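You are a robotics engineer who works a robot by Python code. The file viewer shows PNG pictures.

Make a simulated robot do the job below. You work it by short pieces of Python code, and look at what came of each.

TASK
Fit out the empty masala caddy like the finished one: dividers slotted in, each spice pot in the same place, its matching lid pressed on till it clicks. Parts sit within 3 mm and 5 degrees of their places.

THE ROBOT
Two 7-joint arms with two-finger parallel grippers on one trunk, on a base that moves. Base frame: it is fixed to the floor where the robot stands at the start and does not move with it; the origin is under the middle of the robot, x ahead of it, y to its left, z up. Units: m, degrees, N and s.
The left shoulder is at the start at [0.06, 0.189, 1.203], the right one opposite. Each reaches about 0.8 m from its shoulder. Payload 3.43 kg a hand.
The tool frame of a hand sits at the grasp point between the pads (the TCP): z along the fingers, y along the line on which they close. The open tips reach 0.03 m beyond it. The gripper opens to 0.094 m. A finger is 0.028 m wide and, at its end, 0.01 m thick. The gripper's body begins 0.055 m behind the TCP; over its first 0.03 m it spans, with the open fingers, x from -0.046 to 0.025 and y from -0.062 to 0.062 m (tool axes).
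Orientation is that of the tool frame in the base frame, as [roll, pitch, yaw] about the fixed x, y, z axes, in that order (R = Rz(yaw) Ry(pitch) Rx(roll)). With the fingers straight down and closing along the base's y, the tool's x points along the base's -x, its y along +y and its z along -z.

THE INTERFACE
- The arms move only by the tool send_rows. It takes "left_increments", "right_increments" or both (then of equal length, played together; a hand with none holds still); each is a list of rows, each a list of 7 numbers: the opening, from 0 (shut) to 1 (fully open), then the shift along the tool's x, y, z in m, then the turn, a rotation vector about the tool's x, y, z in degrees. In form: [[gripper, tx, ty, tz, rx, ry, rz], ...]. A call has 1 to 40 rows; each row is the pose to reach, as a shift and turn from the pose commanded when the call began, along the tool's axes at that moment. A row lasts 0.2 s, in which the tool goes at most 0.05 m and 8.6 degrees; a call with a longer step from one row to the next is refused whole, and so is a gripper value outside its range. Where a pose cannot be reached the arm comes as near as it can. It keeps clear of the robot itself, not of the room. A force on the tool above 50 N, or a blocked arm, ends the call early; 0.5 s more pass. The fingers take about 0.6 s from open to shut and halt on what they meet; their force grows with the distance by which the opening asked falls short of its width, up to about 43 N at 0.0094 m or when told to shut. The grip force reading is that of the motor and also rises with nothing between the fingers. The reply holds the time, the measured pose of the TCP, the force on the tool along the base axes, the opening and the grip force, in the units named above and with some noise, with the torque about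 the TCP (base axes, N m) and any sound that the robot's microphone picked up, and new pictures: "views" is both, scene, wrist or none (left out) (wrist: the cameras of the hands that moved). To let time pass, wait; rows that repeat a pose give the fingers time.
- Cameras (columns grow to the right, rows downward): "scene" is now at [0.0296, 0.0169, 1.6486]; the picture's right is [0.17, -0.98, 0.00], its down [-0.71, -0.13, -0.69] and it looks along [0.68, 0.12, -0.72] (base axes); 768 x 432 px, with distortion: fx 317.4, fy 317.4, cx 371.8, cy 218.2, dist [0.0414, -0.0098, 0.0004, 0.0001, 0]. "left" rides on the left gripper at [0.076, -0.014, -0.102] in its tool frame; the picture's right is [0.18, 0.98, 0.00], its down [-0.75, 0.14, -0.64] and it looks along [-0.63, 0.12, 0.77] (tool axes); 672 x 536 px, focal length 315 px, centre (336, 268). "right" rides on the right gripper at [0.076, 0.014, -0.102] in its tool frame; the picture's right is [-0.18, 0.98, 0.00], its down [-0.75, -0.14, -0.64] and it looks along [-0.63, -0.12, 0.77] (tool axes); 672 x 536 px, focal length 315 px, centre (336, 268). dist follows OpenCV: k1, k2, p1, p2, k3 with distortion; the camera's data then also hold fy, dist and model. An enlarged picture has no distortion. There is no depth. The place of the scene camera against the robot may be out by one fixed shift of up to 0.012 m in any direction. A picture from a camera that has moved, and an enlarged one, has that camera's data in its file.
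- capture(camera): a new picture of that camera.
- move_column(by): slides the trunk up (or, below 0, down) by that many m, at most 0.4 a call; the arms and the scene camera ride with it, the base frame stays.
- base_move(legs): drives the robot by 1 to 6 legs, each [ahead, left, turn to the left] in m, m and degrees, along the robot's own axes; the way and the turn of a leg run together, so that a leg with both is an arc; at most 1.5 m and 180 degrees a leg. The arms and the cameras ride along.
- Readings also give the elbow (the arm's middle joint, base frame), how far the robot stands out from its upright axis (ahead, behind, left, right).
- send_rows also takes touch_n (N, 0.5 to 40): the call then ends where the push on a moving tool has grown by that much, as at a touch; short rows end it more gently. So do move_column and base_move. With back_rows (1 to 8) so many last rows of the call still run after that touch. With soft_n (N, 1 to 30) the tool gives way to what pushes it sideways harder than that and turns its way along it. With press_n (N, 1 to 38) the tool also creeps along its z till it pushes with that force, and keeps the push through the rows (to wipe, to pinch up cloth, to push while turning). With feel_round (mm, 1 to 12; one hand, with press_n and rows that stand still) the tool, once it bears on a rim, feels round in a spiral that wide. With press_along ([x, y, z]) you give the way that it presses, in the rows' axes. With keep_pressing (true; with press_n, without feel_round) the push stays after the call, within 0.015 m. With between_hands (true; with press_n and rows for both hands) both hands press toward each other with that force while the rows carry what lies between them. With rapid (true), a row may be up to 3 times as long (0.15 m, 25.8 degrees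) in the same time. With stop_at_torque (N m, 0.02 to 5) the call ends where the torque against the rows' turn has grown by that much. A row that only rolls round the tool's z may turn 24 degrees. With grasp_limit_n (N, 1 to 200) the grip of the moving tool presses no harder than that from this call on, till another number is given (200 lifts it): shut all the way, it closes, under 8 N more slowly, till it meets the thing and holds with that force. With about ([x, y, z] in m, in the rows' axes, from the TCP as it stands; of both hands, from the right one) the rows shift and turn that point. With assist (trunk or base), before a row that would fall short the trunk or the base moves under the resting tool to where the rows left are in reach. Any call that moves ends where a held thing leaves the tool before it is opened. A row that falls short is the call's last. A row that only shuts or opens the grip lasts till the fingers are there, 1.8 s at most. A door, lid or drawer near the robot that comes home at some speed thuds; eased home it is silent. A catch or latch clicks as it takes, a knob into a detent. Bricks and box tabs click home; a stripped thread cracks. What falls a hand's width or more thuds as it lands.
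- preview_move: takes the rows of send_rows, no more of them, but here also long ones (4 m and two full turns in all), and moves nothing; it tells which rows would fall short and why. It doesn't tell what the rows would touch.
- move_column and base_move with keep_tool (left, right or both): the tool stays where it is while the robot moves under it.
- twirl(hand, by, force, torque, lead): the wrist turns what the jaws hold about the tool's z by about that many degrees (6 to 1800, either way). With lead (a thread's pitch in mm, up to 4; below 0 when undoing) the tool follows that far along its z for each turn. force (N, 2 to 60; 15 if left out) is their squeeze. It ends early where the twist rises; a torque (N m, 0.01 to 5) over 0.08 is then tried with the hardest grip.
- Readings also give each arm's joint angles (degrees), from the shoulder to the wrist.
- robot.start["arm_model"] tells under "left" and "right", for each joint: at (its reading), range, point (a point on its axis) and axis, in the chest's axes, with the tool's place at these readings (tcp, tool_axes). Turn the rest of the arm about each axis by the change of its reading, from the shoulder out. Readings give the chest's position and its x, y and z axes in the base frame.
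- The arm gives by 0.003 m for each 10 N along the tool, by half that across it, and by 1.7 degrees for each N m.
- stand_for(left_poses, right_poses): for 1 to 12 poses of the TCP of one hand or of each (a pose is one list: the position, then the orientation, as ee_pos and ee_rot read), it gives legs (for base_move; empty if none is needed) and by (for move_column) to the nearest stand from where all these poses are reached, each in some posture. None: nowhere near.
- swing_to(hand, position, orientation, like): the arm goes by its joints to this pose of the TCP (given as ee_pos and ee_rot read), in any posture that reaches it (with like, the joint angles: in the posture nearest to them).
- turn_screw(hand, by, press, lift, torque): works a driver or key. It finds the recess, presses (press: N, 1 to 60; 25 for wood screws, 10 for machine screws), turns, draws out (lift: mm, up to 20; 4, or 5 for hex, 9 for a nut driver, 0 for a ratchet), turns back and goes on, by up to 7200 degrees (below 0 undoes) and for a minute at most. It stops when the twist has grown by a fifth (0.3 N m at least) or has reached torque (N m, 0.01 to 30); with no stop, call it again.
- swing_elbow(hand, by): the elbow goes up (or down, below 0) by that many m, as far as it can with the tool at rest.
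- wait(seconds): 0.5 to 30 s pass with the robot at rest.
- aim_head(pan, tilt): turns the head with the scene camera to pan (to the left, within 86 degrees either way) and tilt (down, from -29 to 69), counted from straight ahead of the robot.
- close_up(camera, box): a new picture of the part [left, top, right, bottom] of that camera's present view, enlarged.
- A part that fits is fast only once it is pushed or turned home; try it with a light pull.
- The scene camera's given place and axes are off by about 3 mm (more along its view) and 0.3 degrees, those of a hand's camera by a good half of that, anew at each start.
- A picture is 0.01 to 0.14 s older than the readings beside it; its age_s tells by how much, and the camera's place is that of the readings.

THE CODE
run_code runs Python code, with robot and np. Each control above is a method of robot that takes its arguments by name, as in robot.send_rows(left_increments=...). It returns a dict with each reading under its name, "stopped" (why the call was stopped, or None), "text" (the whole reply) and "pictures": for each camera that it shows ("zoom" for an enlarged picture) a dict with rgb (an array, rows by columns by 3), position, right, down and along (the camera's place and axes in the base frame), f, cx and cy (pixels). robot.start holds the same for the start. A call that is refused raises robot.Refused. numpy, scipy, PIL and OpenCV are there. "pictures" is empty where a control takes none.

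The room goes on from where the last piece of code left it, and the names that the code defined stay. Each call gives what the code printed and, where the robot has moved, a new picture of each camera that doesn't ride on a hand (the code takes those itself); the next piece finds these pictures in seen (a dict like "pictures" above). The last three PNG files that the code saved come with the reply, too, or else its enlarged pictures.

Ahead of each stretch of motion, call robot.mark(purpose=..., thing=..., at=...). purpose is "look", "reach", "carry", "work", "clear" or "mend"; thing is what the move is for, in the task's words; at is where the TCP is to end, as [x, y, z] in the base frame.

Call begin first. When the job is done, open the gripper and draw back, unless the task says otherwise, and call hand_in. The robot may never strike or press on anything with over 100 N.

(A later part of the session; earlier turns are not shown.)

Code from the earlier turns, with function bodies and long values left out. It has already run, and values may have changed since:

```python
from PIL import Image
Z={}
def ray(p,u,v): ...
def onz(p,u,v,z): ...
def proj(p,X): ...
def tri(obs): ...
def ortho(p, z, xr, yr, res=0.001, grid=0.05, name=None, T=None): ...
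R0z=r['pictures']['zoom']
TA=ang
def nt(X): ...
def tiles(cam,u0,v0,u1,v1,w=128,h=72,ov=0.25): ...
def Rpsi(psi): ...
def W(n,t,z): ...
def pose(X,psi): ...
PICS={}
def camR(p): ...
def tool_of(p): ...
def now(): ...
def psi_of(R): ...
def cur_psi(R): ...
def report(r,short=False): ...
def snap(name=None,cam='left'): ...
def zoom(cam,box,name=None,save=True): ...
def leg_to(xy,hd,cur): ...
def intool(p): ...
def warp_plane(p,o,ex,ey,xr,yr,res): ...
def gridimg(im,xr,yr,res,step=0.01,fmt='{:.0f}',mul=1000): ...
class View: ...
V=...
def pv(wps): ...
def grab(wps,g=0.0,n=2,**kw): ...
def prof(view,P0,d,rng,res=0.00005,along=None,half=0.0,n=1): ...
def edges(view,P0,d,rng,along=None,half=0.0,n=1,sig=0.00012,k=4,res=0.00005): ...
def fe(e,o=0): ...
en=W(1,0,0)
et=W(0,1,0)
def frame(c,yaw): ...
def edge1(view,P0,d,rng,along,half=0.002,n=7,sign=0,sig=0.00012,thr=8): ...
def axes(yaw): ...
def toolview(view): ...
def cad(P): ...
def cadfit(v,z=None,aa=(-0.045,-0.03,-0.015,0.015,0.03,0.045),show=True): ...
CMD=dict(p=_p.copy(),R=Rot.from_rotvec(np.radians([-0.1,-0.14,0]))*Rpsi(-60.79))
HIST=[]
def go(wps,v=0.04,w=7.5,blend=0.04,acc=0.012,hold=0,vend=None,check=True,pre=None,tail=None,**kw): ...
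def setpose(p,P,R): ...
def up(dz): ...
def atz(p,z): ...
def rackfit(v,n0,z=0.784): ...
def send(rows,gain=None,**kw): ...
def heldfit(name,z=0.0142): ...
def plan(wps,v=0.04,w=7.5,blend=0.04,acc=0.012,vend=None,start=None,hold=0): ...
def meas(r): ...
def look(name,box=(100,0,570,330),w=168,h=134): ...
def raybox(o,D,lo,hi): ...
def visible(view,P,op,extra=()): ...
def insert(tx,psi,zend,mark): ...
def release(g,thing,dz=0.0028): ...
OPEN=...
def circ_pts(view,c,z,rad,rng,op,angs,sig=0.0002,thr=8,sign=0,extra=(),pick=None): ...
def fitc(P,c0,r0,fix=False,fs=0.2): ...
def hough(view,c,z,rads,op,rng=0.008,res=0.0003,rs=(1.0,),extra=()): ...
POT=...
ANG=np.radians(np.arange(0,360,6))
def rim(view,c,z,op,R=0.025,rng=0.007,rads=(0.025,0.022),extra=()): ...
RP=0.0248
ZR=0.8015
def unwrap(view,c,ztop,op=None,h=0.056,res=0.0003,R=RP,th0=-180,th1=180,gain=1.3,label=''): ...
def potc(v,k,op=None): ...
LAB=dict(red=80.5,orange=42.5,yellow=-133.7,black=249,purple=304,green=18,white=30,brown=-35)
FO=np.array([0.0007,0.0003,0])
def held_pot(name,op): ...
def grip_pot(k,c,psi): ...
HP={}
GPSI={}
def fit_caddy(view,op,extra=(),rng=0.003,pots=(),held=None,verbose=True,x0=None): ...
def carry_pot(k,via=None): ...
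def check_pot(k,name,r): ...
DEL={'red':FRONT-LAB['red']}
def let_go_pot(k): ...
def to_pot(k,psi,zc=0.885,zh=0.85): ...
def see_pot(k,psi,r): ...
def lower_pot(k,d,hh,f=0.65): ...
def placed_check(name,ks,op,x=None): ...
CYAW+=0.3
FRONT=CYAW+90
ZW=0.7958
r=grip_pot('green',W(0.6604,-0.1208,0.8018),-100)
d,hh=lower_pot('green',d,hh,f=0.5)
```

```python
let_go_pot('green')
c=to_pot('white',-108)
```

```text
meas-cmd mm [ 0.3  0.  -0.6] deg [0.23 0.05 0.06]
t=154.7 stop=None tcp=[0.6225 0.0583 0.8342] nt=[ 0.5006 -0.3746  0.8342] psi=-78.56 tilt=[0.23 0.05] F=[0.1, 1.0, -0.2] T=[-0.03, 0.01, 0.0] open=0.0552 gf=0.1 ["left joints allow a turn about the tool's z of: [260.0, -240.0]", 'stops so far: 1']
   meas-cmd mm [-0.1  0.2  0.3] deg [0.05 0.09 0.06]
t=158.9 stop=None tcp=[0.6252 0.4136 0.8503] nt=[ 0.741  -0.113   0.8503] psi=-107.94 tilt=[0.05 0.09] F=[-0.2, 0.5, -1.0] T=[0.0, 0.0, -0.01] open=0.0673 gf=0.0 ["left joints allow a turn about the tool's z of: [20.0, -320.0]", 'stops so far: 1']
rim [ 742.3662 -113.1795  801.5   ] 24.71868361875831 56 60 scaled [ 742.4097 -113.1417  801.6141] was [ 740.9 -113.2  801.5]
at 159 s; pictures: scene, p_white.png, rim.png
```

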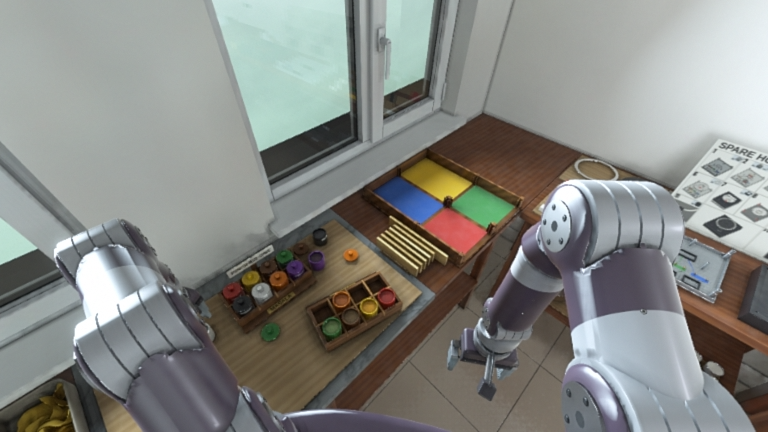

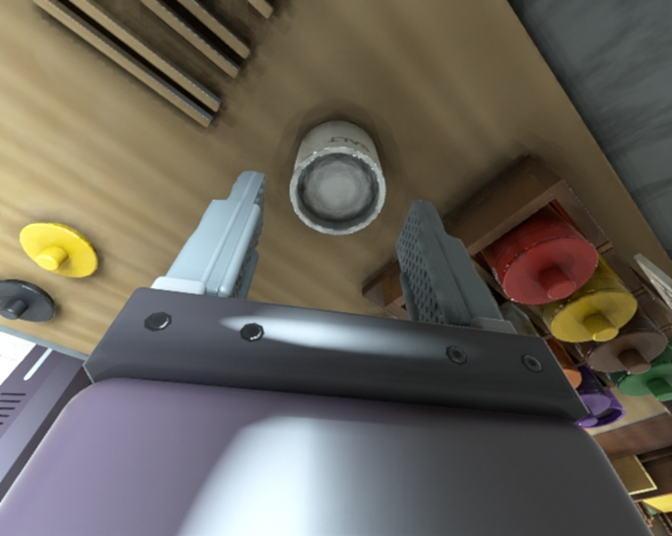

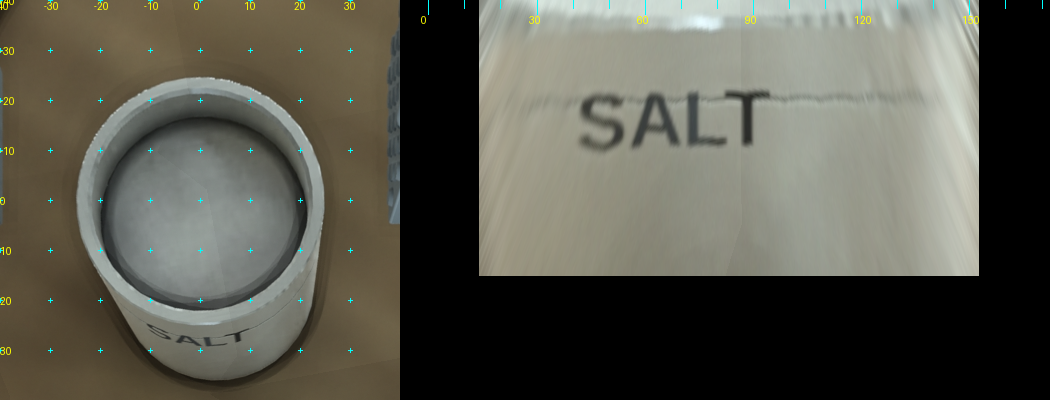

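```python
LAB['white']=67.3;DEL['white']=FRONT-LAB['white']
V['p_white'].p+=tiles('left',440,120,672,430,w=168,h=134); V['p_white'].p.append(PICS['p_white'])
def grip_pot(k,c,psi):
    R=Rpsi(psi); t=c-R.apply(FO); t[2]=c[2]+0.020
    p,R0=now(); t=t+(CMD['p']-p)
    robot.mark(purpose='reach',thing=k+' spice pot',at=t.tolist())
    if abs(psi-cur_psi(CMD['R']))>10: r=go([(atz(t,t[2]+0.008),psi,0.70),(t,psi,0.66,0.008)],v=0.02,acc=0.006,blend=0.006,tail=[0.66,0.56,0.47,0.47])
    else: r=go([(atz(t,CMD['p'][2]-0.008),psi,0.70),(t,psi,0.66)],v=0.012,acc=0.006,blend=0.008,tail=[0.56,0.47,0.47])
    look('g_'+k,(200,60,480,330)); HP[k]=held_pot('g_'+k,r['left_opening']); GPSI[k]=cur_psi(now()[1])
    return r
r=grip_pot('white',c,CYAW-45-DEL['white'])
assert 0.046<r['left_opening']<0.051
d,hh=carry_pot('white')
```

```text
meas-cmd mm [-0.2 -0.8 -0.9] deg [-0.07 -0.2   0.18]
t=162.2 stop=None tcp=[0.626  0.4128 0.8207] nt=[ 0.7411 -0.1142  0.8207] psi=-67.52 tilt=[-0.07 -0.2 ] F=[0.0, 1.3, 1.5] T=[0.04, -0.04, -0.01] open=0.0494 gf=21.2 ["left joints allow a turn about the tool's z of: [60.0, -280.0]", 'stops so far: 1']
held pot [-0.1   0.15 20.  ] R 24.88 46 52 scaled [ 0.46  0.04 19.1 ]
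   meas-cmd mm [ 0.5 -0.6  0.8] deg [0.01 0.07 0.08]
t=167.2 stop=None tcp=[ 0.7327 -0.0166  0.8678] nt=[ 0.532  -0.5041  0.8678] psi=-105.13 tilt=[0.01 0.07] F=[-0.6, -0.6, -0.9] T=[0.0, -0.01, 0.01] open=0.0494 gf=21.4 ["left joints allow a turn about the tool's z of: [80.0, -260.0]", 'stops so far: 1']
held pot [-0.26  0.08 20.  ] R 24.76 52 52 scaled [-0.08  0.05 19.7 ]
caddy da,db,dyaw,dz [-0.05  0.68  0.12  1.85] n 24 35 inliers 48 med 0.1
pot to go (a,b) mm [-1.26  1.05] rim over wall 50.5
at 167 s; pictures: scene, g_white.png, c_white.png
```

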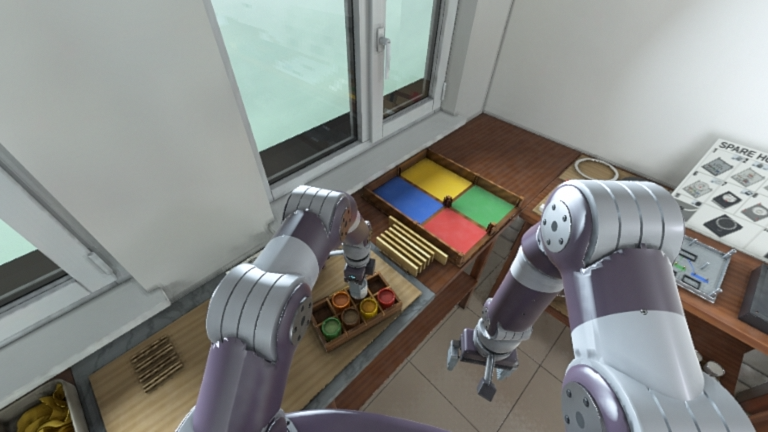

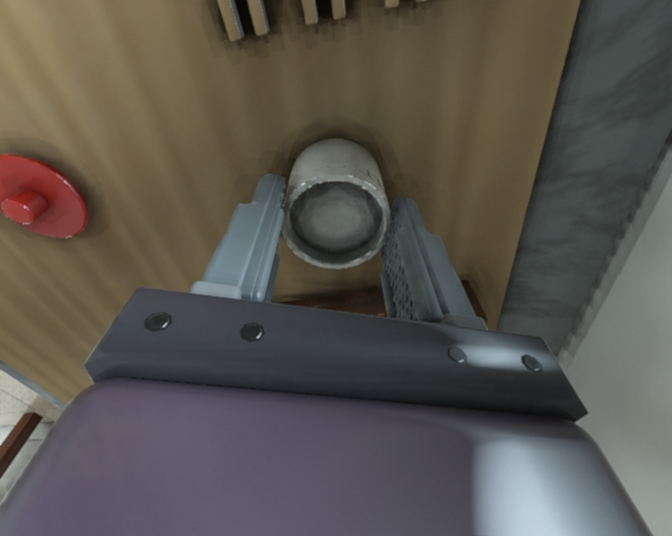

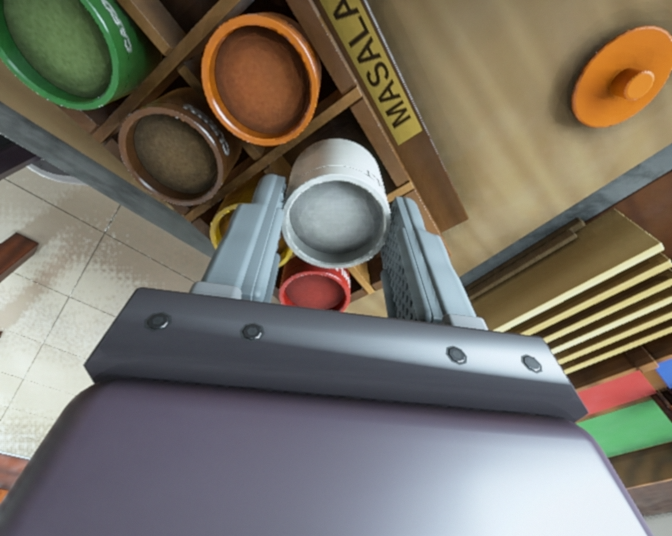

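```python
placed_check('c_white',['orange','brown'],0.0494,[-0.05,0.68,0.12,1.85])
d,hh=lower_pot('white',d,hh,f=0.6)
```

```text
orange off (a,b) mm [0.91 0.34] R 24.51 50 60
brown off (a,b) mm [0.04 1.2 ] R 24.54 53 58
   meas-cmd mm [ 0.2  2.2 -0.9] deg [-0.03  0.02  0.01]
t=168.9 stop=None tcp=[ 0.7331 -0.0135  0.8377] nt=[ 0.5344 -0.502   0.8377] psi=-105.16 tilt=[-0.03  0.02] F=[0.2, -0.3, -1.0] T=[-0.01, 0.0, 0.0] open=0.0494 gf=21.4 ["left joints allow a turn about the tool's z of: [80.0, -260.0]", 'stops so far: 1']
held pot [-0.21  0.07 20.  ] R 24.8 49 52 scaled [ 0.1   0.02 19.51]
caddy da,db,dyaw,dz [-0.31  0.13  0.01  0.48] n 19 27 inliers 46 med 0.15
pot to go (a,b) mm [ 1.2  -1.55] rim over wall 21.9
   meas-cmd mm [-0.3  0.5 -1.5] deg [0.06 0.04 0.02]
t=170.0 stop=None tcp=[ 0.732  -0.016   0.8323] nt=[ 0.5319 -0.5032  0.8323] psi=-105.14 tilt=[0.06 0.04] F=[0.0, 0.2, 0.5] T=[0.04, -0.01, 0.02] open=0.0494 gf=21.5 ["left joints allow a turn about the tool's z of: [80.0, -260.0]", 'stops so far: 1']
held pot [-0.2   0.06 20.  ] R 24.81 49 52 scaled [ 0.14 -0.   19.46]
caddy da,db,dyaw,dz [-0.77 -0.32 -0.02 -0.67] n 18 26 inliers 37 med 0.15
pot to go (a,b) mm [-0.8   0.18] rim over wall 17.7
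at 170 s; pictures: scene, d_white.png, e_white.png
```

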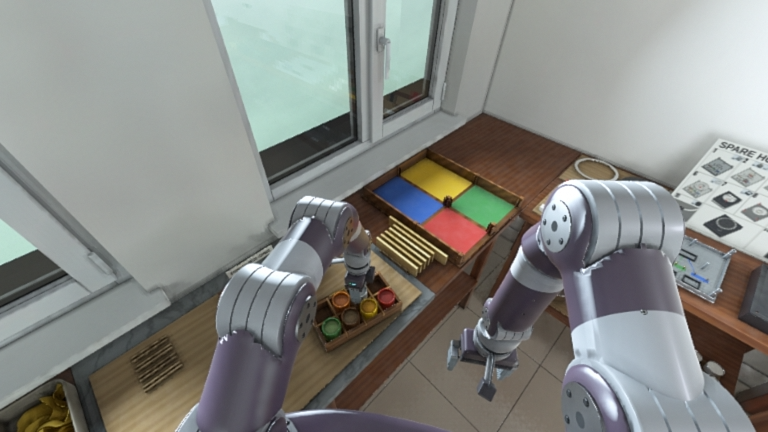

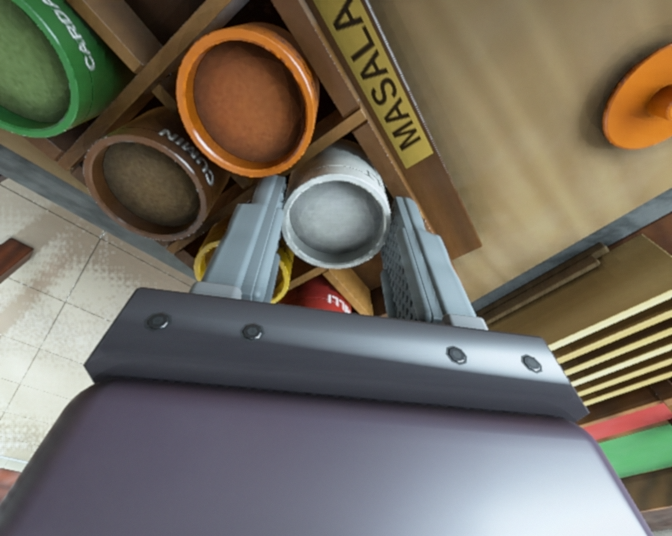

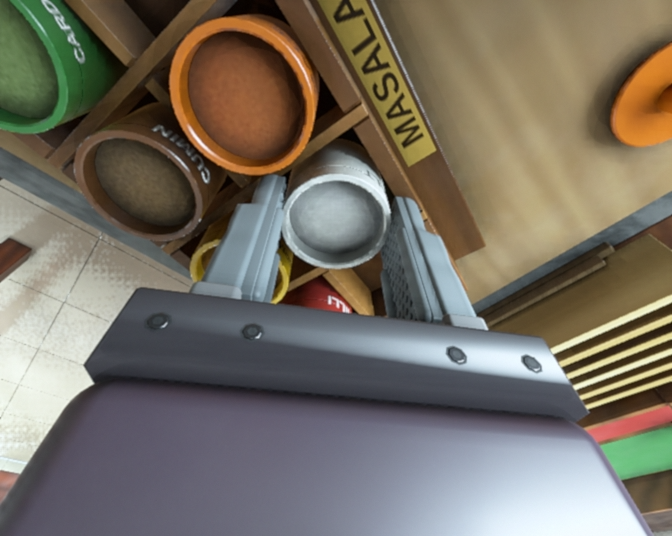

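```python
for z in (0.1,0.15,0.2,0.25,0.3): print(z,nt(onz(Z['leg'],446,218,z)),nt(onz(Z['leg'],760,12,z)),nt(onz(R0z,100,405,z)),nt(onz(R0z,255,238,z)))
OPEN.update({k:0.0493 for k in V if k[:2] in('c_','d_','e_','g_')}); OPEN.update({k:0.0675 for k in V if k[:2]=='p_'})
ims=[]
for k,v in (('purple','c_red'),('black','c_yellow')):
    vv=View([V[v].p[0]],'zoom')
    c1,sc=hough(vv,POT[k],ZR,(RP,0.0218),0,rng=0.008); print(k,nt(c1))
    ims.append(unwrap(vv,c1,ZR,res=0.00012,th0=170,th1=340,h=0.03,label=k))
Image.fromarray(np.vstack(ims)).save('lab.png')
LID={k:W(*v,0.765) for k,v in dict(purple=(0.4705,0.096),black=(0.474,0.016),yellow=(0.558,0.0),white=(0.594,0.0975),red=(0.579,-0.088),green=(0.629,-0.246),brown=(0.815,-0.48),orange=(0.678,-0.585)).items()}
ims=[]
for k,vs in dict(white=['g_orange','p_red','g_red','h1'],yellow=['p_green','h16','p_brown','h0'],orange=['c_white','c_orange','c_green','h5']).items():
    ims.append(np.hstack([V[v].top(0.765,LID[k],TA-90,(-0.036,0.036),(-0.036,0.036),0.0002,gain=1.0) for v in vs]))
Image.fromarray(np.vstack(ims)).save('lids.png')
```

```text
0.1 [ 0.4643 -0.3443  0.1   ] [ 0.4617 -0.9467  0.1   ] [ 0.4841 -0.7033  0.1   ] [ 0.4835 -0.3105  0.1   ]
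0.15 [ 0.4504 -0.3334  0.15  ] [ 0.4479 -0.9164  0.15  ] [ 0.4625 -0.6798  0.15  ] [ 0.4619 -0.3079  0.15  ]
0.2 [ 0.4364 -0.3225  0.2   ] [ 0.4341 -0.886   0.2   ] [ 0.441  -0.6562  0.2   ] [ 0.4404 -0.3054  0.2   ]
0.25 [ 0.4225 -0.3117  0.25  ] [ 0.4202 -0.8557  0.25  ] [ 0.4194 -0.6327  0.25  ] [ 0.4189 -0.3028  0.25  ]
0.3 [ 0.4086 -0.3008  0.3   ] [ 0.4064 -0.8254  0.3   ] [ 0.3979 -0.6091  0.3   ] [ 0.3974 -0.3002  0.3   ]
purple [ 0.7229 -0.4877  0.8015]
black [ 0.7999 -0.5584  0.8015]
at 170 s; pictures: lab.png, lids.png
```

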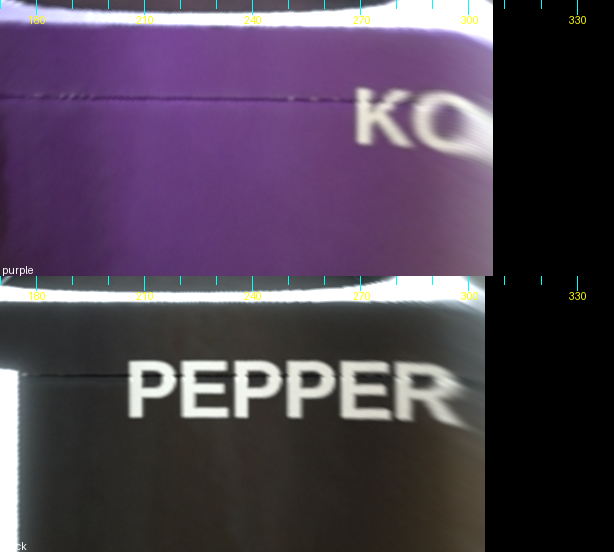

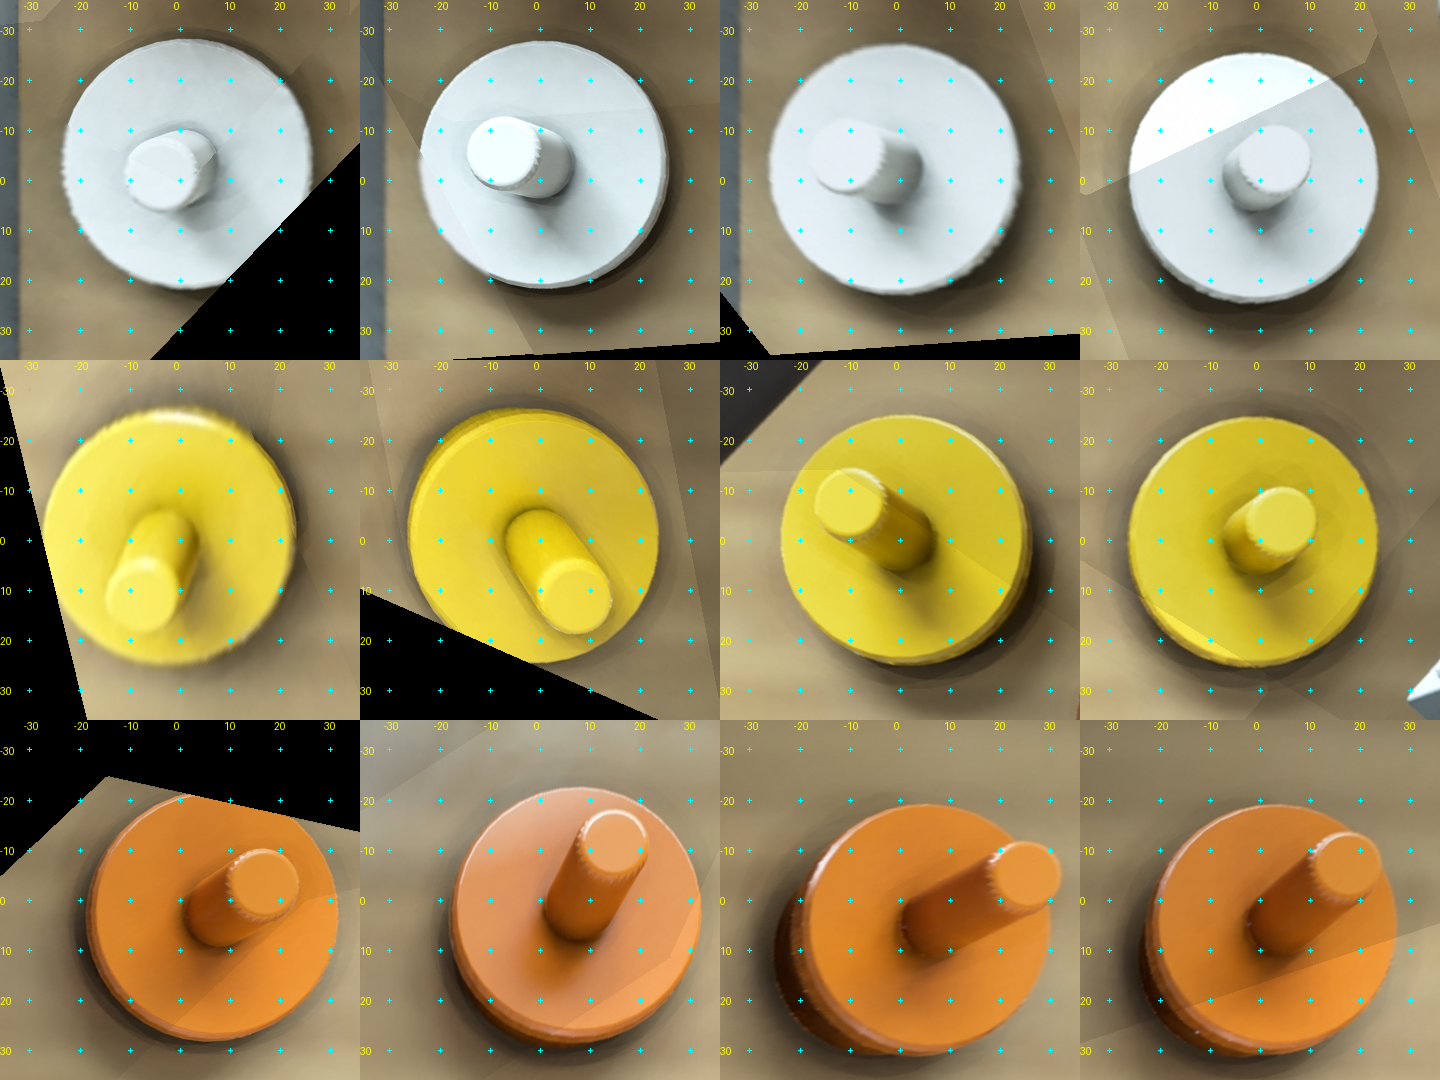

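```python
LAB['purple']=-52;LAB['black']=-110.5
POT['purple']=W(0.7232,-0.488,ZR);POT['black']=W(0.7997,-0.5584,ZR)
let_go_pot('white')
rb=HIST[-1][4]['robot x, y, heading']; B0=nt([rb[0],rb[1],0]); print(B0)
B1=np.array([0.105,-0.29,0]);B2=np.array([0.125,-0.412,0])
t=atz(POT['purple']-W(*(B2-B0)),0.90)
robot.mark(purpose='reach',thing='purple spice pot',at=atz(POT['purple'],0.8215).tolist())
r=go([(atz(CMD['p'],0.90),None,None,0.025),(t,-10,0.66)],blend=[(0.045,0.06)])
l1=leg_to(W(*B1),rb[2],rb); l2=leg_to(W(*B2),rb[2],[*W(*B1)[:2],rb[2]]); print(l1,l2)
pb,Rb=now()
r=robot.base_move(legs=[l1,l2]); report(r); print(r['robot x, y, heading'],nt([*r['robot x, y, heading'][:2],0]))
CMD['p'],CMD['R']=now()
look('b1',(0,0,670,345));
```

```text
meas-cmd mm [-0.3  0.2 -1.6] deg [0.07 0.1  0.02]
t=171.0 stop=None tcp=[ 0.7319 -0.0162  0.8323] nt=[ 0.5317 -0.5032  0.8323] psi=-105.14 tilt=[0.07 0.1 ] F=[0.6, 0.4, -0.2] T=[0.01, 0.03, 0.01] open=0.0556 gf=0.0 ["left joints allow a turn about the tool's z of: [80.0, -260.0]", 'stops so far: 1']
[ 0.1116 -0.1785  0.    ]
   meas-cmd mm [-1.4 -0.8  0.1] deg [ 0.02  0.01 -0.02]
t=175.7 stop=None tcp=[0.6956 0.287  0.9001] nt=[ 0.7082 -0.2541  0.9001] psi=-10.02 tilt=[0.02 0.01] F=[-0.5, 0.6, -0.5] T=[-0.01, 0.01, -0.03] open=0.0621 gf=0.1 ["left joints allow a turn about the tool's z of: [130.0, -200.0]", 'stops so far: 1']
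[0.08593759394978749, -0.07140465322821847, 0.0] [0.11012195617576566, -0.05618856438834103, 0.0]
t=178.4 stop=None tcp=[0.8645 0.1225 0.9006] nt=[ 0.723  -0.4894  0.9006] psi=-10.32 tilt=[-0.01 -0.1 ] F=[-0.4, -0.1, 0.5] T=[0.0, -0.02, -0.02] open=0.0621 gf=0.1 ['stops so far: 1']
   J [35.0, 42.0, 32.5, 76.6, 0.1, 28.9, -33.5] chest [0.3722, -0.2198, 1.1991]
[0.368, -0.2175, -12.0] [ 0.1268 -0.4082  0.    ]
at 178 s; pictures: scene, b1.png
```

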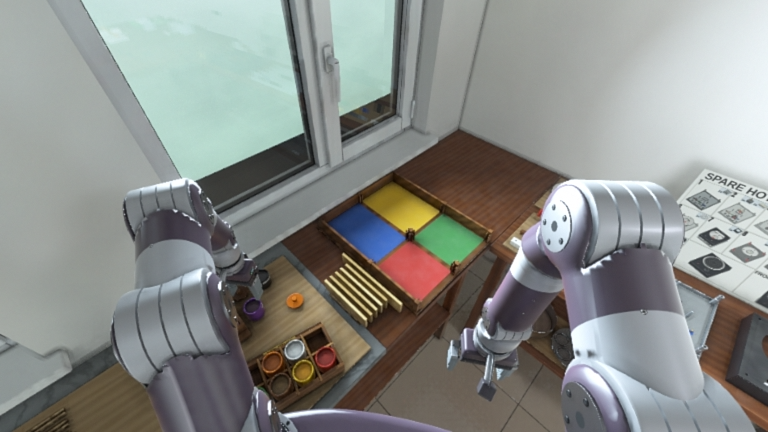

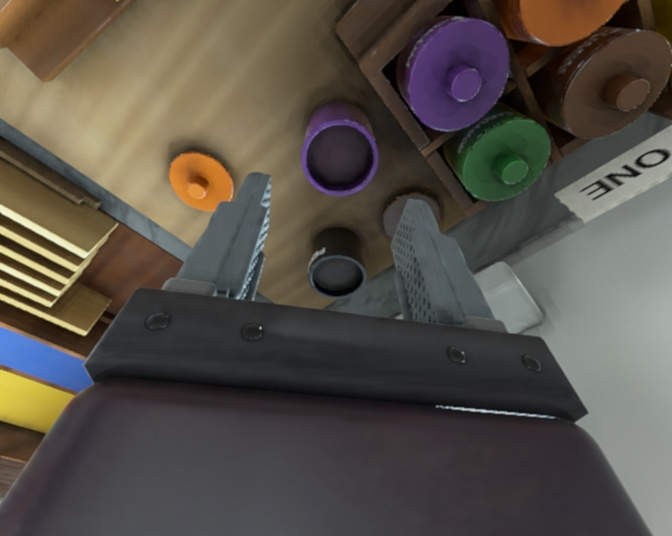

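```python
v=V['b1']
c,R,ni,n=rim(v,POT['purple'],ZR,0.062,R=RP,rads=(RP,0.0218)); print('purple',nt(c)*1000,R*1000,ni,n); cp=c
c,R,ni,n=rim(v,POT['black'],ZR,0.062,R=RP,rads=(RP,0.0218)); print('black',nt(c)*1000,R*1000,ni,n)
Image.fromarray(v.top(ZW,W(0.74,-0.47,0),TA-90,(-0.1,0.06),(-0.07,0.11),0.0002,gain=1.4)).save('fin.png')
for n_ in (0.705,0.72,0.74): print(fe(edges(v,W(n_,-0.447,ZW),et,0.008,en,0.003,9,k=3),-0.447))
for k,(n_,t_) in dict(purple=(0.7315,-0.4135),green=(0.7905,-0.4135),brown=(0.7905,-0.354)).items():
    c1,sc=hough(v,W(n_,t_,0.817),0.817,(0.0248,),0.062,rng=0.006,rs=(0.98,1,1.02)); P=circ_pts(v,c1,0.817,0.0248*sc,0.0012,0.062,ANG); x,ni,n=fitc(P,c1,0.0248*sc); print(k,nt([x[0],x[1],0.817])*1000,x[2]*1000,ni,n)
print(pv([(atz(POT['black'],0.905),-66,0.7)]),pv([(W(0.815,-0.48,0.88),-66,0.7)]),pv([(W(0.597,0.097,0.87),20,0.7)]),pv([(W(0.47,0.096,0.87),20,0.7)]),sep='\n')
```

```text
purple [ 725.1973 -487.7211  801.5   ] 24.806771499457344 57 60
black [ 800.2151 -556.9417  801.5   ] 24.77829884471909 53 58
-446.55(-4) -446.06(53) -445.61(-6)
-446.51(-4) -446.02(52) -445.54(-10)
-446.47(-3) -445.96(61) -445.38(-34)
purple [ 729.7108 -411.0756  817.    ] 24.793340296081638 48 60
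green [ 788.3262 -410.9245  817.    ] 24.786694536266175 53 60
brown [ 788.0497 -352.3231  817.    ] 24.708899170547898 46 51
every row is in reach
every row is in reach
every row is in reach
every row is in reach
at 178 s; pictures: scene, fin.png
```

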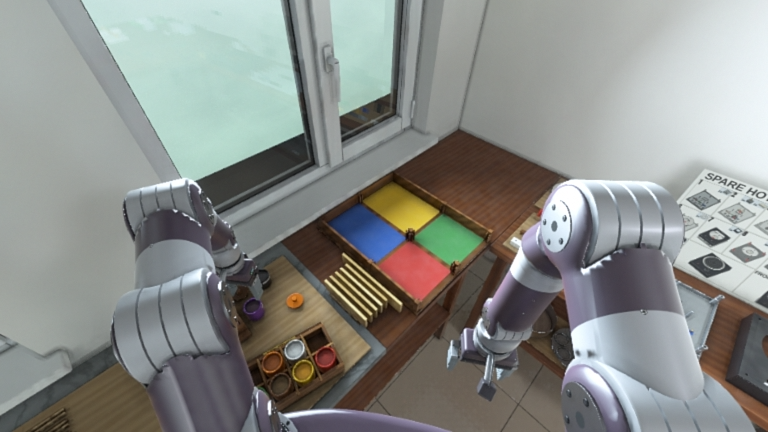

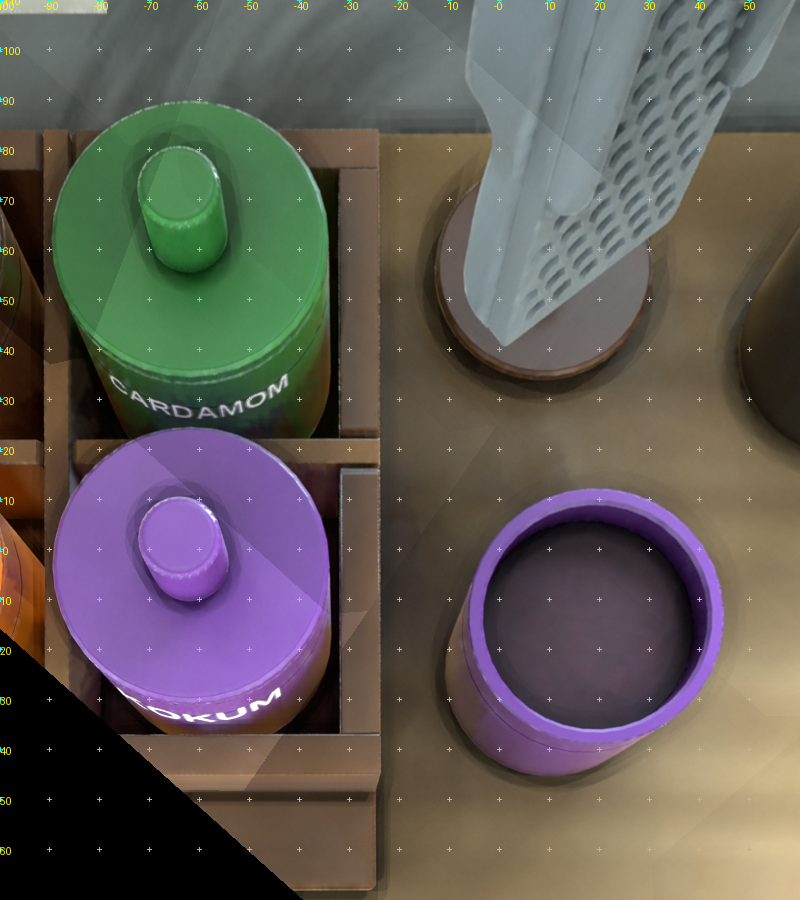

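```python
DEL['purple']=FRONT-LAB['purple']; k='purple'; psi=-8.0
t=cp-Rpsi(psi).apply(FO); t[2]=ZR+0.020
robot.mark(purpose='reach',thing='purple spice pot',at=t.tolist())
r=go([(atz(t,0.87),psi,0.64),(t,psi,0.64,0.012)],v=0.02,acc=0.006,blend=0.015,tail=[0.64,0.55,0.47,0.47])
look('g_'+k,(200,60,480,330)); HP[k]=held_pot('g_'+k,r['left_opening']); GPSI[k]=cur_psi(now()[1])
assert 0.046<r['left_opening']<0.051 and np.linalg.norm(r['left_wrist_force'])<4
d,hh=carry_pot('purple'); print(HIST[-1][4]['left_joint angles'])
```

```text
meas-cmd mm [-1.3 -1.  -1. ] deg [ 0.12 -0.1  -0.08]
t=181.3 stop=None tcp=[0.8643 0.1238 0.8205] nt=[ 0.7238 -0.4883  0.8205] psi=-8.08 tilt=[ 0.12 -0.1 ] F=[0.3, 0.1, 0.0] T=[0.0, -0.02, 0.01] open=0.0495 gf=22.7 ["left joints allow a turn about the tool's z of: [140.0, -200.0]", 'stops so far: 1']
held pot [-0.57  0.23 20.  ] R 25.05 46 52 scaled [ 0.49  0.04 18.31]
   meas-cmd mm [ 2.1 -0.4  2. ] deg [-0.16  0.31  0.2 ]
t=186.2 stop=None tcp=[0.6764 0.0871 0.869 ] nt=[ 0.5599 -0.3894  0.869 ] psi=73.73 tilt=[-0.16  0.31] F=[0.3, 0.4, -1.1] T=[-0.03, -0.01, -0.04] open=0.0495 gf=22.8 ["left joints allow a turn about the tool's z of: [360.0, -290.0]", 'stops so far: 1']
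held pot [-0.81  0.24 20.  ] R 24.81 48 52 scaled [-0.47  0.18 19.46]
caddy da,db,dyaw,dz [0.17 0.46 0.23 0.84] n 26 31 inliers 52 med 0.18
pot to go (a,b) mm [-0.58 -1.83] rim over wall 52.9
[44.8, 18.6, 60.4, 100.9, 4.7, 0.4, 36.1]
at 186 s; pictures: scene, g_purple.png, c_purple.png
```

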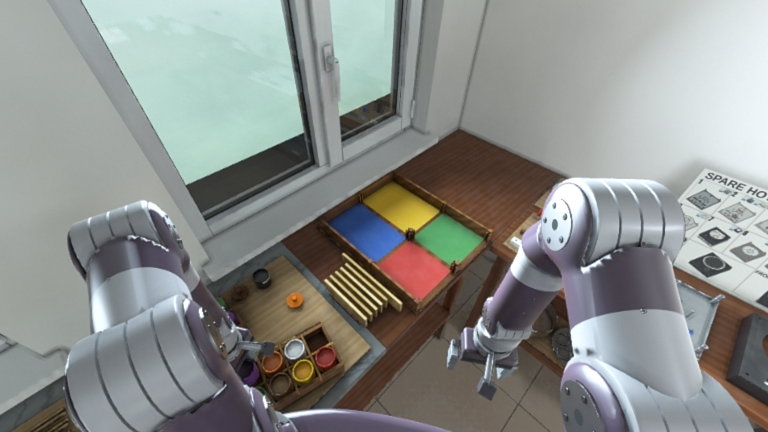

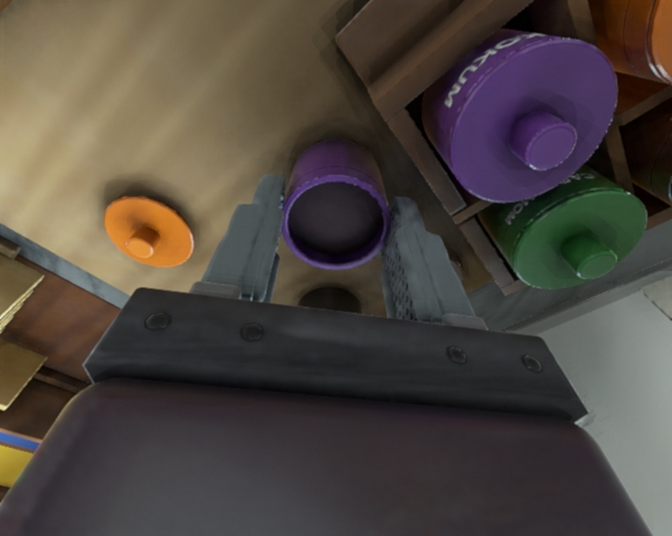

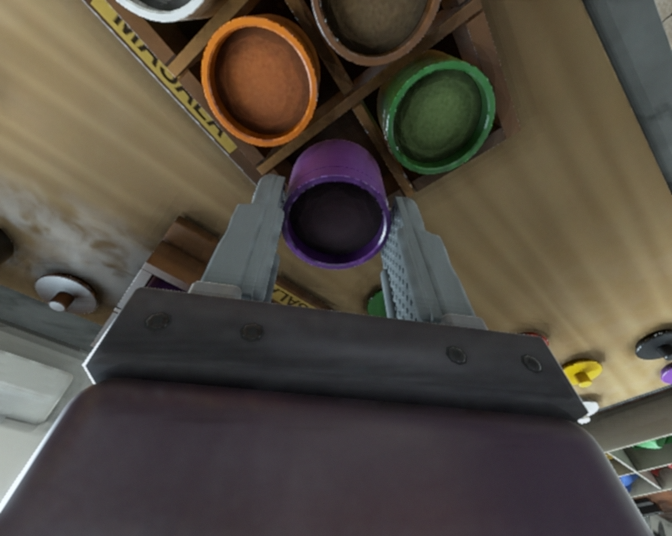

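```python
placed_check('c_purple',['orange','green'],0.0494,[0.17,0.46,0.23,0.84])
d,hh=lower_pot('purple',d,hh,f=0.45); print(HIST[-1][4]['left_joint angles'])
```

```text
orange off (a,b) mm [1.02 0.04] R 24.7 58 60
green off (a,b) mm [0.93 0.77] R 24.7 51 60
   meas-cmd mm [-2.2  0.  -0.9] deg [ 0.17 -0.12 -0.01]
t=188.3 stop=None tcp=[0.6734 0.087  0.8365] nt=[ 0.5575 -0.3875  0.8365] psi=73.64 tilt=[ 0.17 -0.12] F=[0.4, -0.1, -1.5] T=[0.03, 0.02, -0.02] open=0.0495 gf=22.8 ["left joints allow a turn about the tool's z of: [360.0, -290.0]", 'stops so far: 1']
held pot [-0.54  0.25 20.  ] R 25.07 44 52 scaled [ 0.59  0.05 18.21]
caddy da,db,dyaw,dz [-0.64 -1.06 -0.21  0.19] n 18 22 inliers 35 med 0.16
pot to go (a,b) mm [-0.55  0.23] rim over wall 22.3
   meas-cmd mm [-0.7 -1.5  0.6] deg [ 0.17 -0.05  0.05]
t=189.4 stop=None tcp=[0.674  0.086  0.8328] nt=[ 0.5573 -0.3886  0.8328] psi=73.70 tilt=[ 0.17 -0.05] F=[0.1, -0.3, 0.0] T=[0.02, -0.03, 0.02] open=0.0495 gf=22.6 ["left joints allow a turn about the tool's z of: [360.0, -290.0]", 'stops so far: 1']
held pot [-0.54  0.22 20.  ] R 25.09 50 52 scaled [ 0.65 -0.   18.11]
caddy da,db,dyaw,dz [ 0.24 -0.72 -0.19  0.76] n 16 22 inliers 33 med 0.13
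pot to go (a,b) mm [-0.89  0.59] rim over wall 18.2
[44.8, 20.4, 70.6, 89.8, 6.1, -1.0, 34.6]
at 189 s; pictures: scene, d_purple.png, e_purple.png
```

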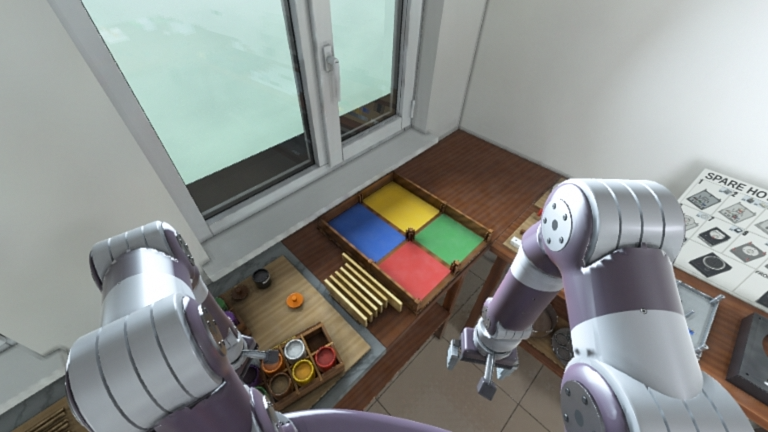

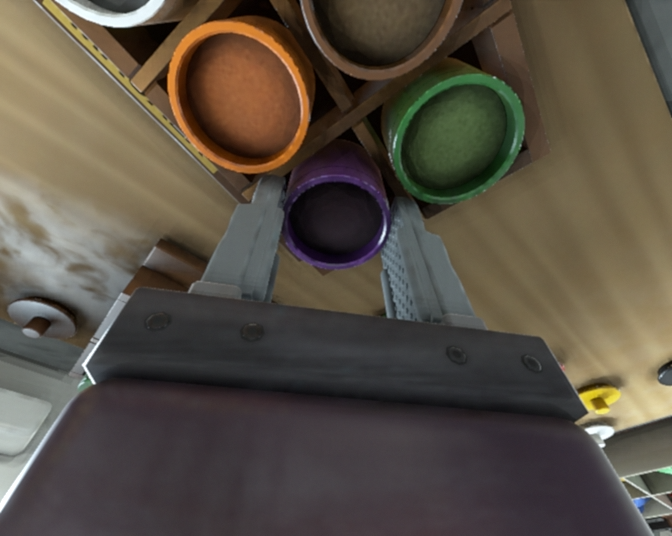

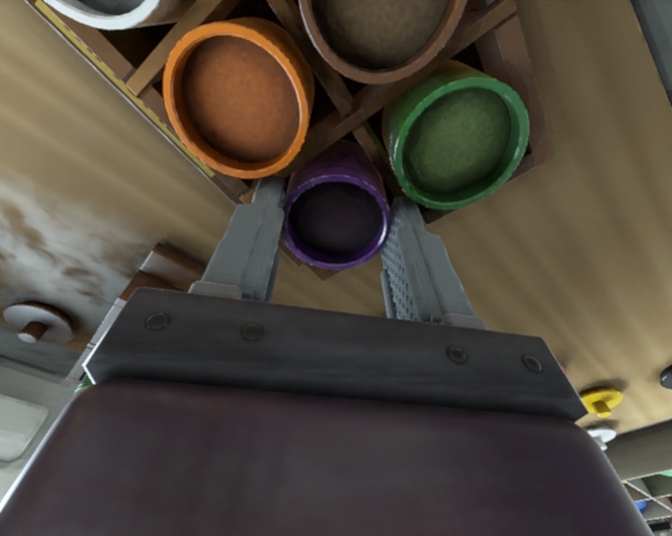

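```python
let_go_pot('purple')
c=to_pot('black',-65.5)
```

```text
meas-cmd mm [-0.8 -0.4 -0.1] deg [ 0.22 -0.01 -0.07]
t=190.1 stop=None tcp=[0.6737 0.0866 0.8328] nt=[ 0.5575 -0.3879  0.8328] psi=73.59 tilt=[ 0.22 -0.01] F=[-0.4, 0.0, 0.0] T=[0.01, -0.01, 0.0] open=0.0554 gf=0.0 ["left joints allow a turn about the tool's z of: [360.0, -290.0]", 'stops so far: 1']
   meas-cmd mm [ 0.9 -1.1 -1.5] deg [-0.06  0.24 -0.23]
t=196.1 stop=None tcp=[0.9685 0.1217 0.8485] nt=[ 0.7996 -0.5598  0.8485] psi=-65.73 tilt=[-0.06  0.24] F=[0.1, 0.1, -0.6] T=[0.01, 0.0, -0.01] open=0.0675 gf=0.0 ["left joints allow a turn about the tool's z of: [80.0, -250.0]", 'stops so far: 1']
rim [ 799.8846 -558.3029  801.5   ] 24.73034121378791 58 60 scaled [ 799.8971 -558.211   801.6829] was [ 799.7 -558.4  801.5]
at 196 s; pictures: scene, p_black.png, rim.png
```

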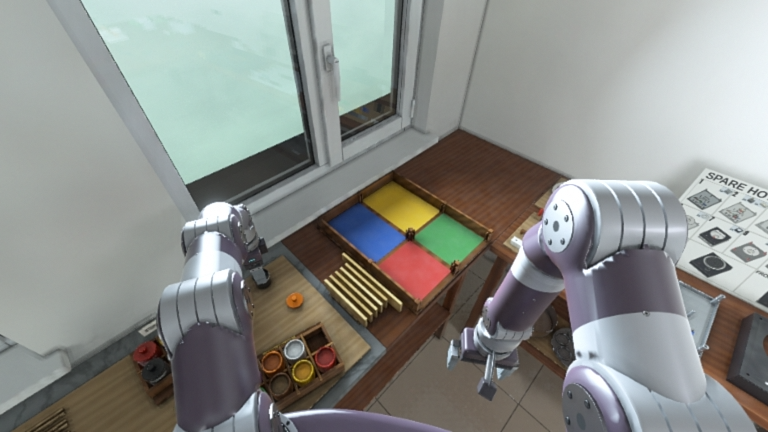

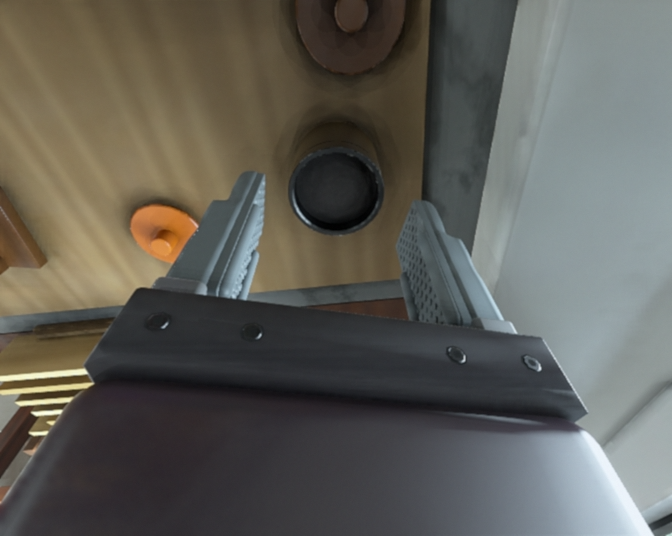

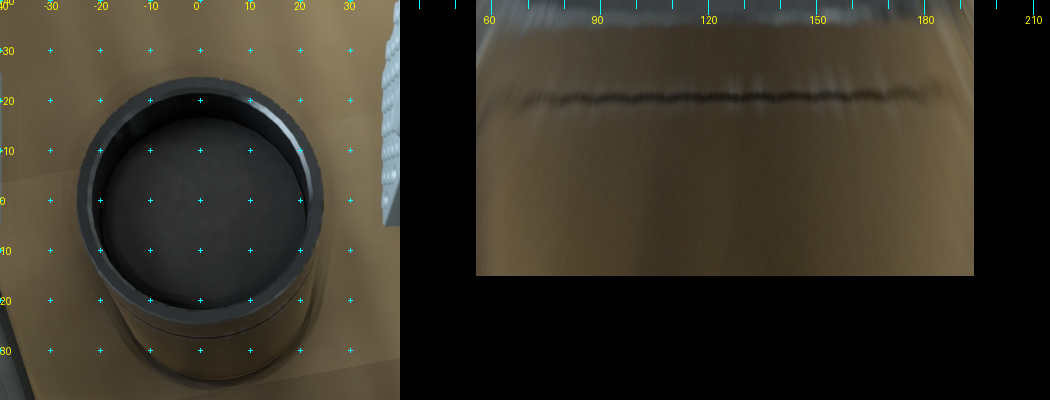

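```python
DEL['black']=FRONT-LAB['black']
r=grip_pot('black',c,-65.5)
assert 0.046<r['left_opening']<0.051
d,hh=carry_pot('black')
```

```text
meas-cmd mm [-0.8  1.6 -0.8] deg [-0.28 -0.28  0.25]
t=198.2 stop=None tcp=[0.9668 0.124  0.8209] nt=[ 0.7999 -0.557   0.8209] psi=-65.25 tilt=[-0.28 -0.28] F=[-0.2, 0.1, 0.3] T=[-0.02, 0.01, 0.0] open=0.0494 gf=21.7 ["left joints allow a turn about the tool's z of: [80.0, -250.0]", 'stops so far: 1']
held pot [-0.36  0.13 20.  ] R 24.85 46 52 scaled [ 0.12  0.04 19.24]
   meas-cmd mm [-0.3  2.7  0.6] deg [0.03 0.08 0.03]
t=204.9 stop=None tcp=[ 0.7614 -0.064   0.8676] nt=[ 0.5214 -0.5585  0.8676] psi=74.88 tilt=[0.03 0.08] F=[-0.4, -0.8, -0.6] T=[-0.02, 0.04, 0.01] open=0.0494 gf=22.1 ["left joints allow a turn about the tool's z of: [250.0, -90.0]", 'stops so far: 1']
held pot [-0.36  0.27 20.  ] R 24.81 50 52 scaled [-0.02  0.21 19.44]
caddy da,db,dyaw,dz [-1.48  0.34 -0.07 -0.34] n 23 36 inliers 54 med 0.12
pot to go (a,b) mm [ 1.32 -0.8 ] rim over wall 52.7
at 205 s; pictures: scene, g_black.png, c_black.png
```

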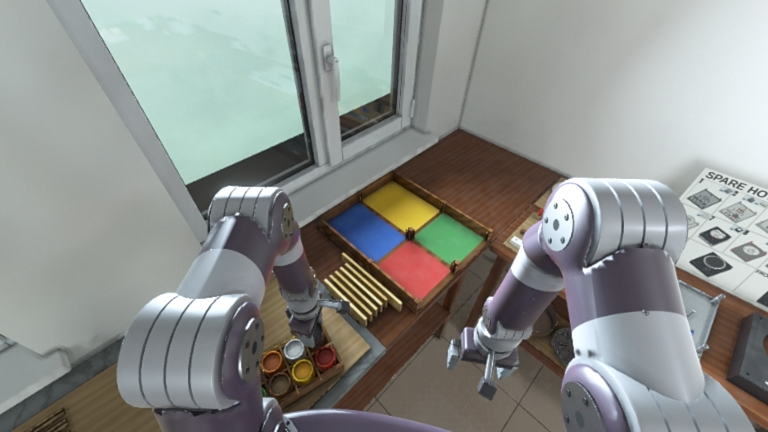

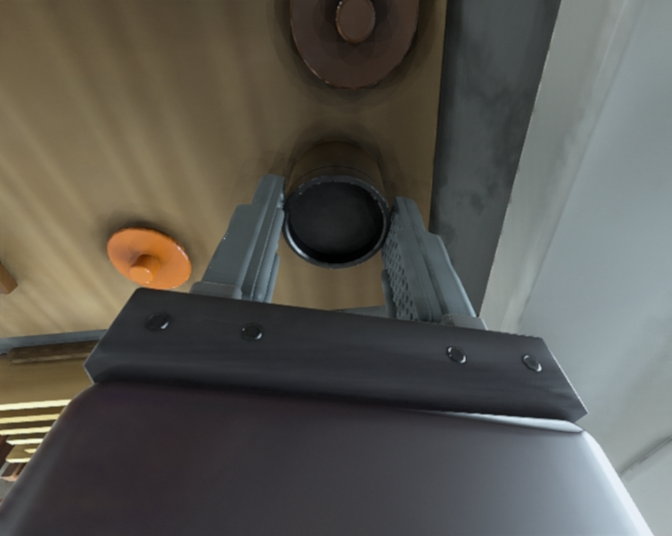

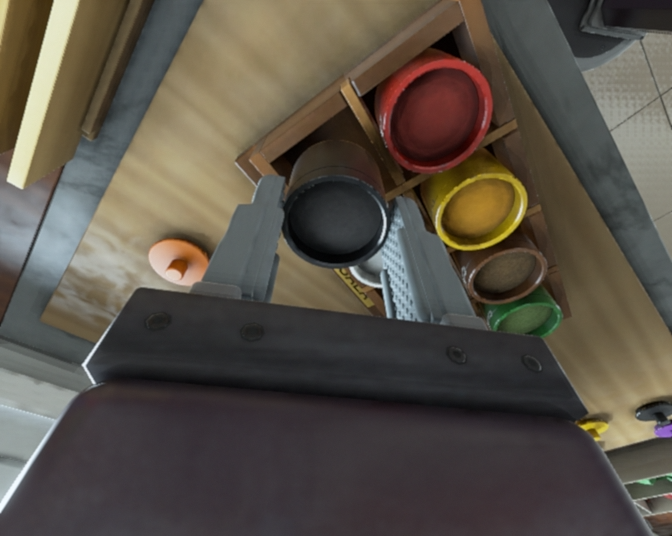

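```python
placed_check('c_black',['red','yellow'],0.0494,[-1.48,0.34,-0.07,-0.34])
d,hh=lower_pot('black',d,hh,f=0.45)
```

```text
red off (a,b) mm [1.64 1.09] R 24.64 51 60
yellow off (a,b) mm [ 0.64 -0.21] R 24.63 45 46
   meas-cmd mm [ 0.6 -2.3 -1.1] deg [ 0.08  0.12 -0.04]
t=207.0 stop=None tcp=[ 0.7619 -0.067   0.8351] nt=[ 0.5198 -0.5611  0.8351] psi=74.84 tilt=[0.08 0.12] F=[-0.1, 1.0, -1.0] T=[-0.01, 0.03, -0.02] open=0.0494 gf=21.5 ["left joints allow a turn about the tool's z of: [360.0, -250.0]", 'stops so far: 1']
held pot [-0.35  0.33 20.  ] R 24.81 51 52 scaled [-0.01  0.26 19.45]
caddy da,db,dyaw,dz [-0.25  0.55 -0.11  0.54] n 16 31 inliers 43 med 0.09
pot to go (a,b) mm [-0.25  0.38] rim over wall 19.3
   meas-cmd mm [ 0.5 -1.4  0.1] deg [-0.06  0.03  0.05]
t=207.9 stop=None tcp=[ 0.7621 -0.067   0.8341] nt=[ 0.52   -0.5612  0.8341] psi=74.91 tilt=[-0.06  0.03] F=[0.7, -1.0, -0.4] T=[0.01, 0.0, -0.03] open=0.0494 gf=21.7 ["left joints allow a turn about the tool's z of: [360.0, -250.0]", 'stops so far: 1']
held pot [-0.36  0.35 20.  ] R 24.8 51 52 scaled [-0.04  0.29 19.49]
caddy da,db,dyaw,dz [ 0.05  0.54 -0.06  0.52] n 16 31 inliers 43 med 0.09
pot to go (a,b) mm [-0.1   0.25] rim over wall 18.3
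at 208 s; pictures: scene, d_black.png, e_black.png
```

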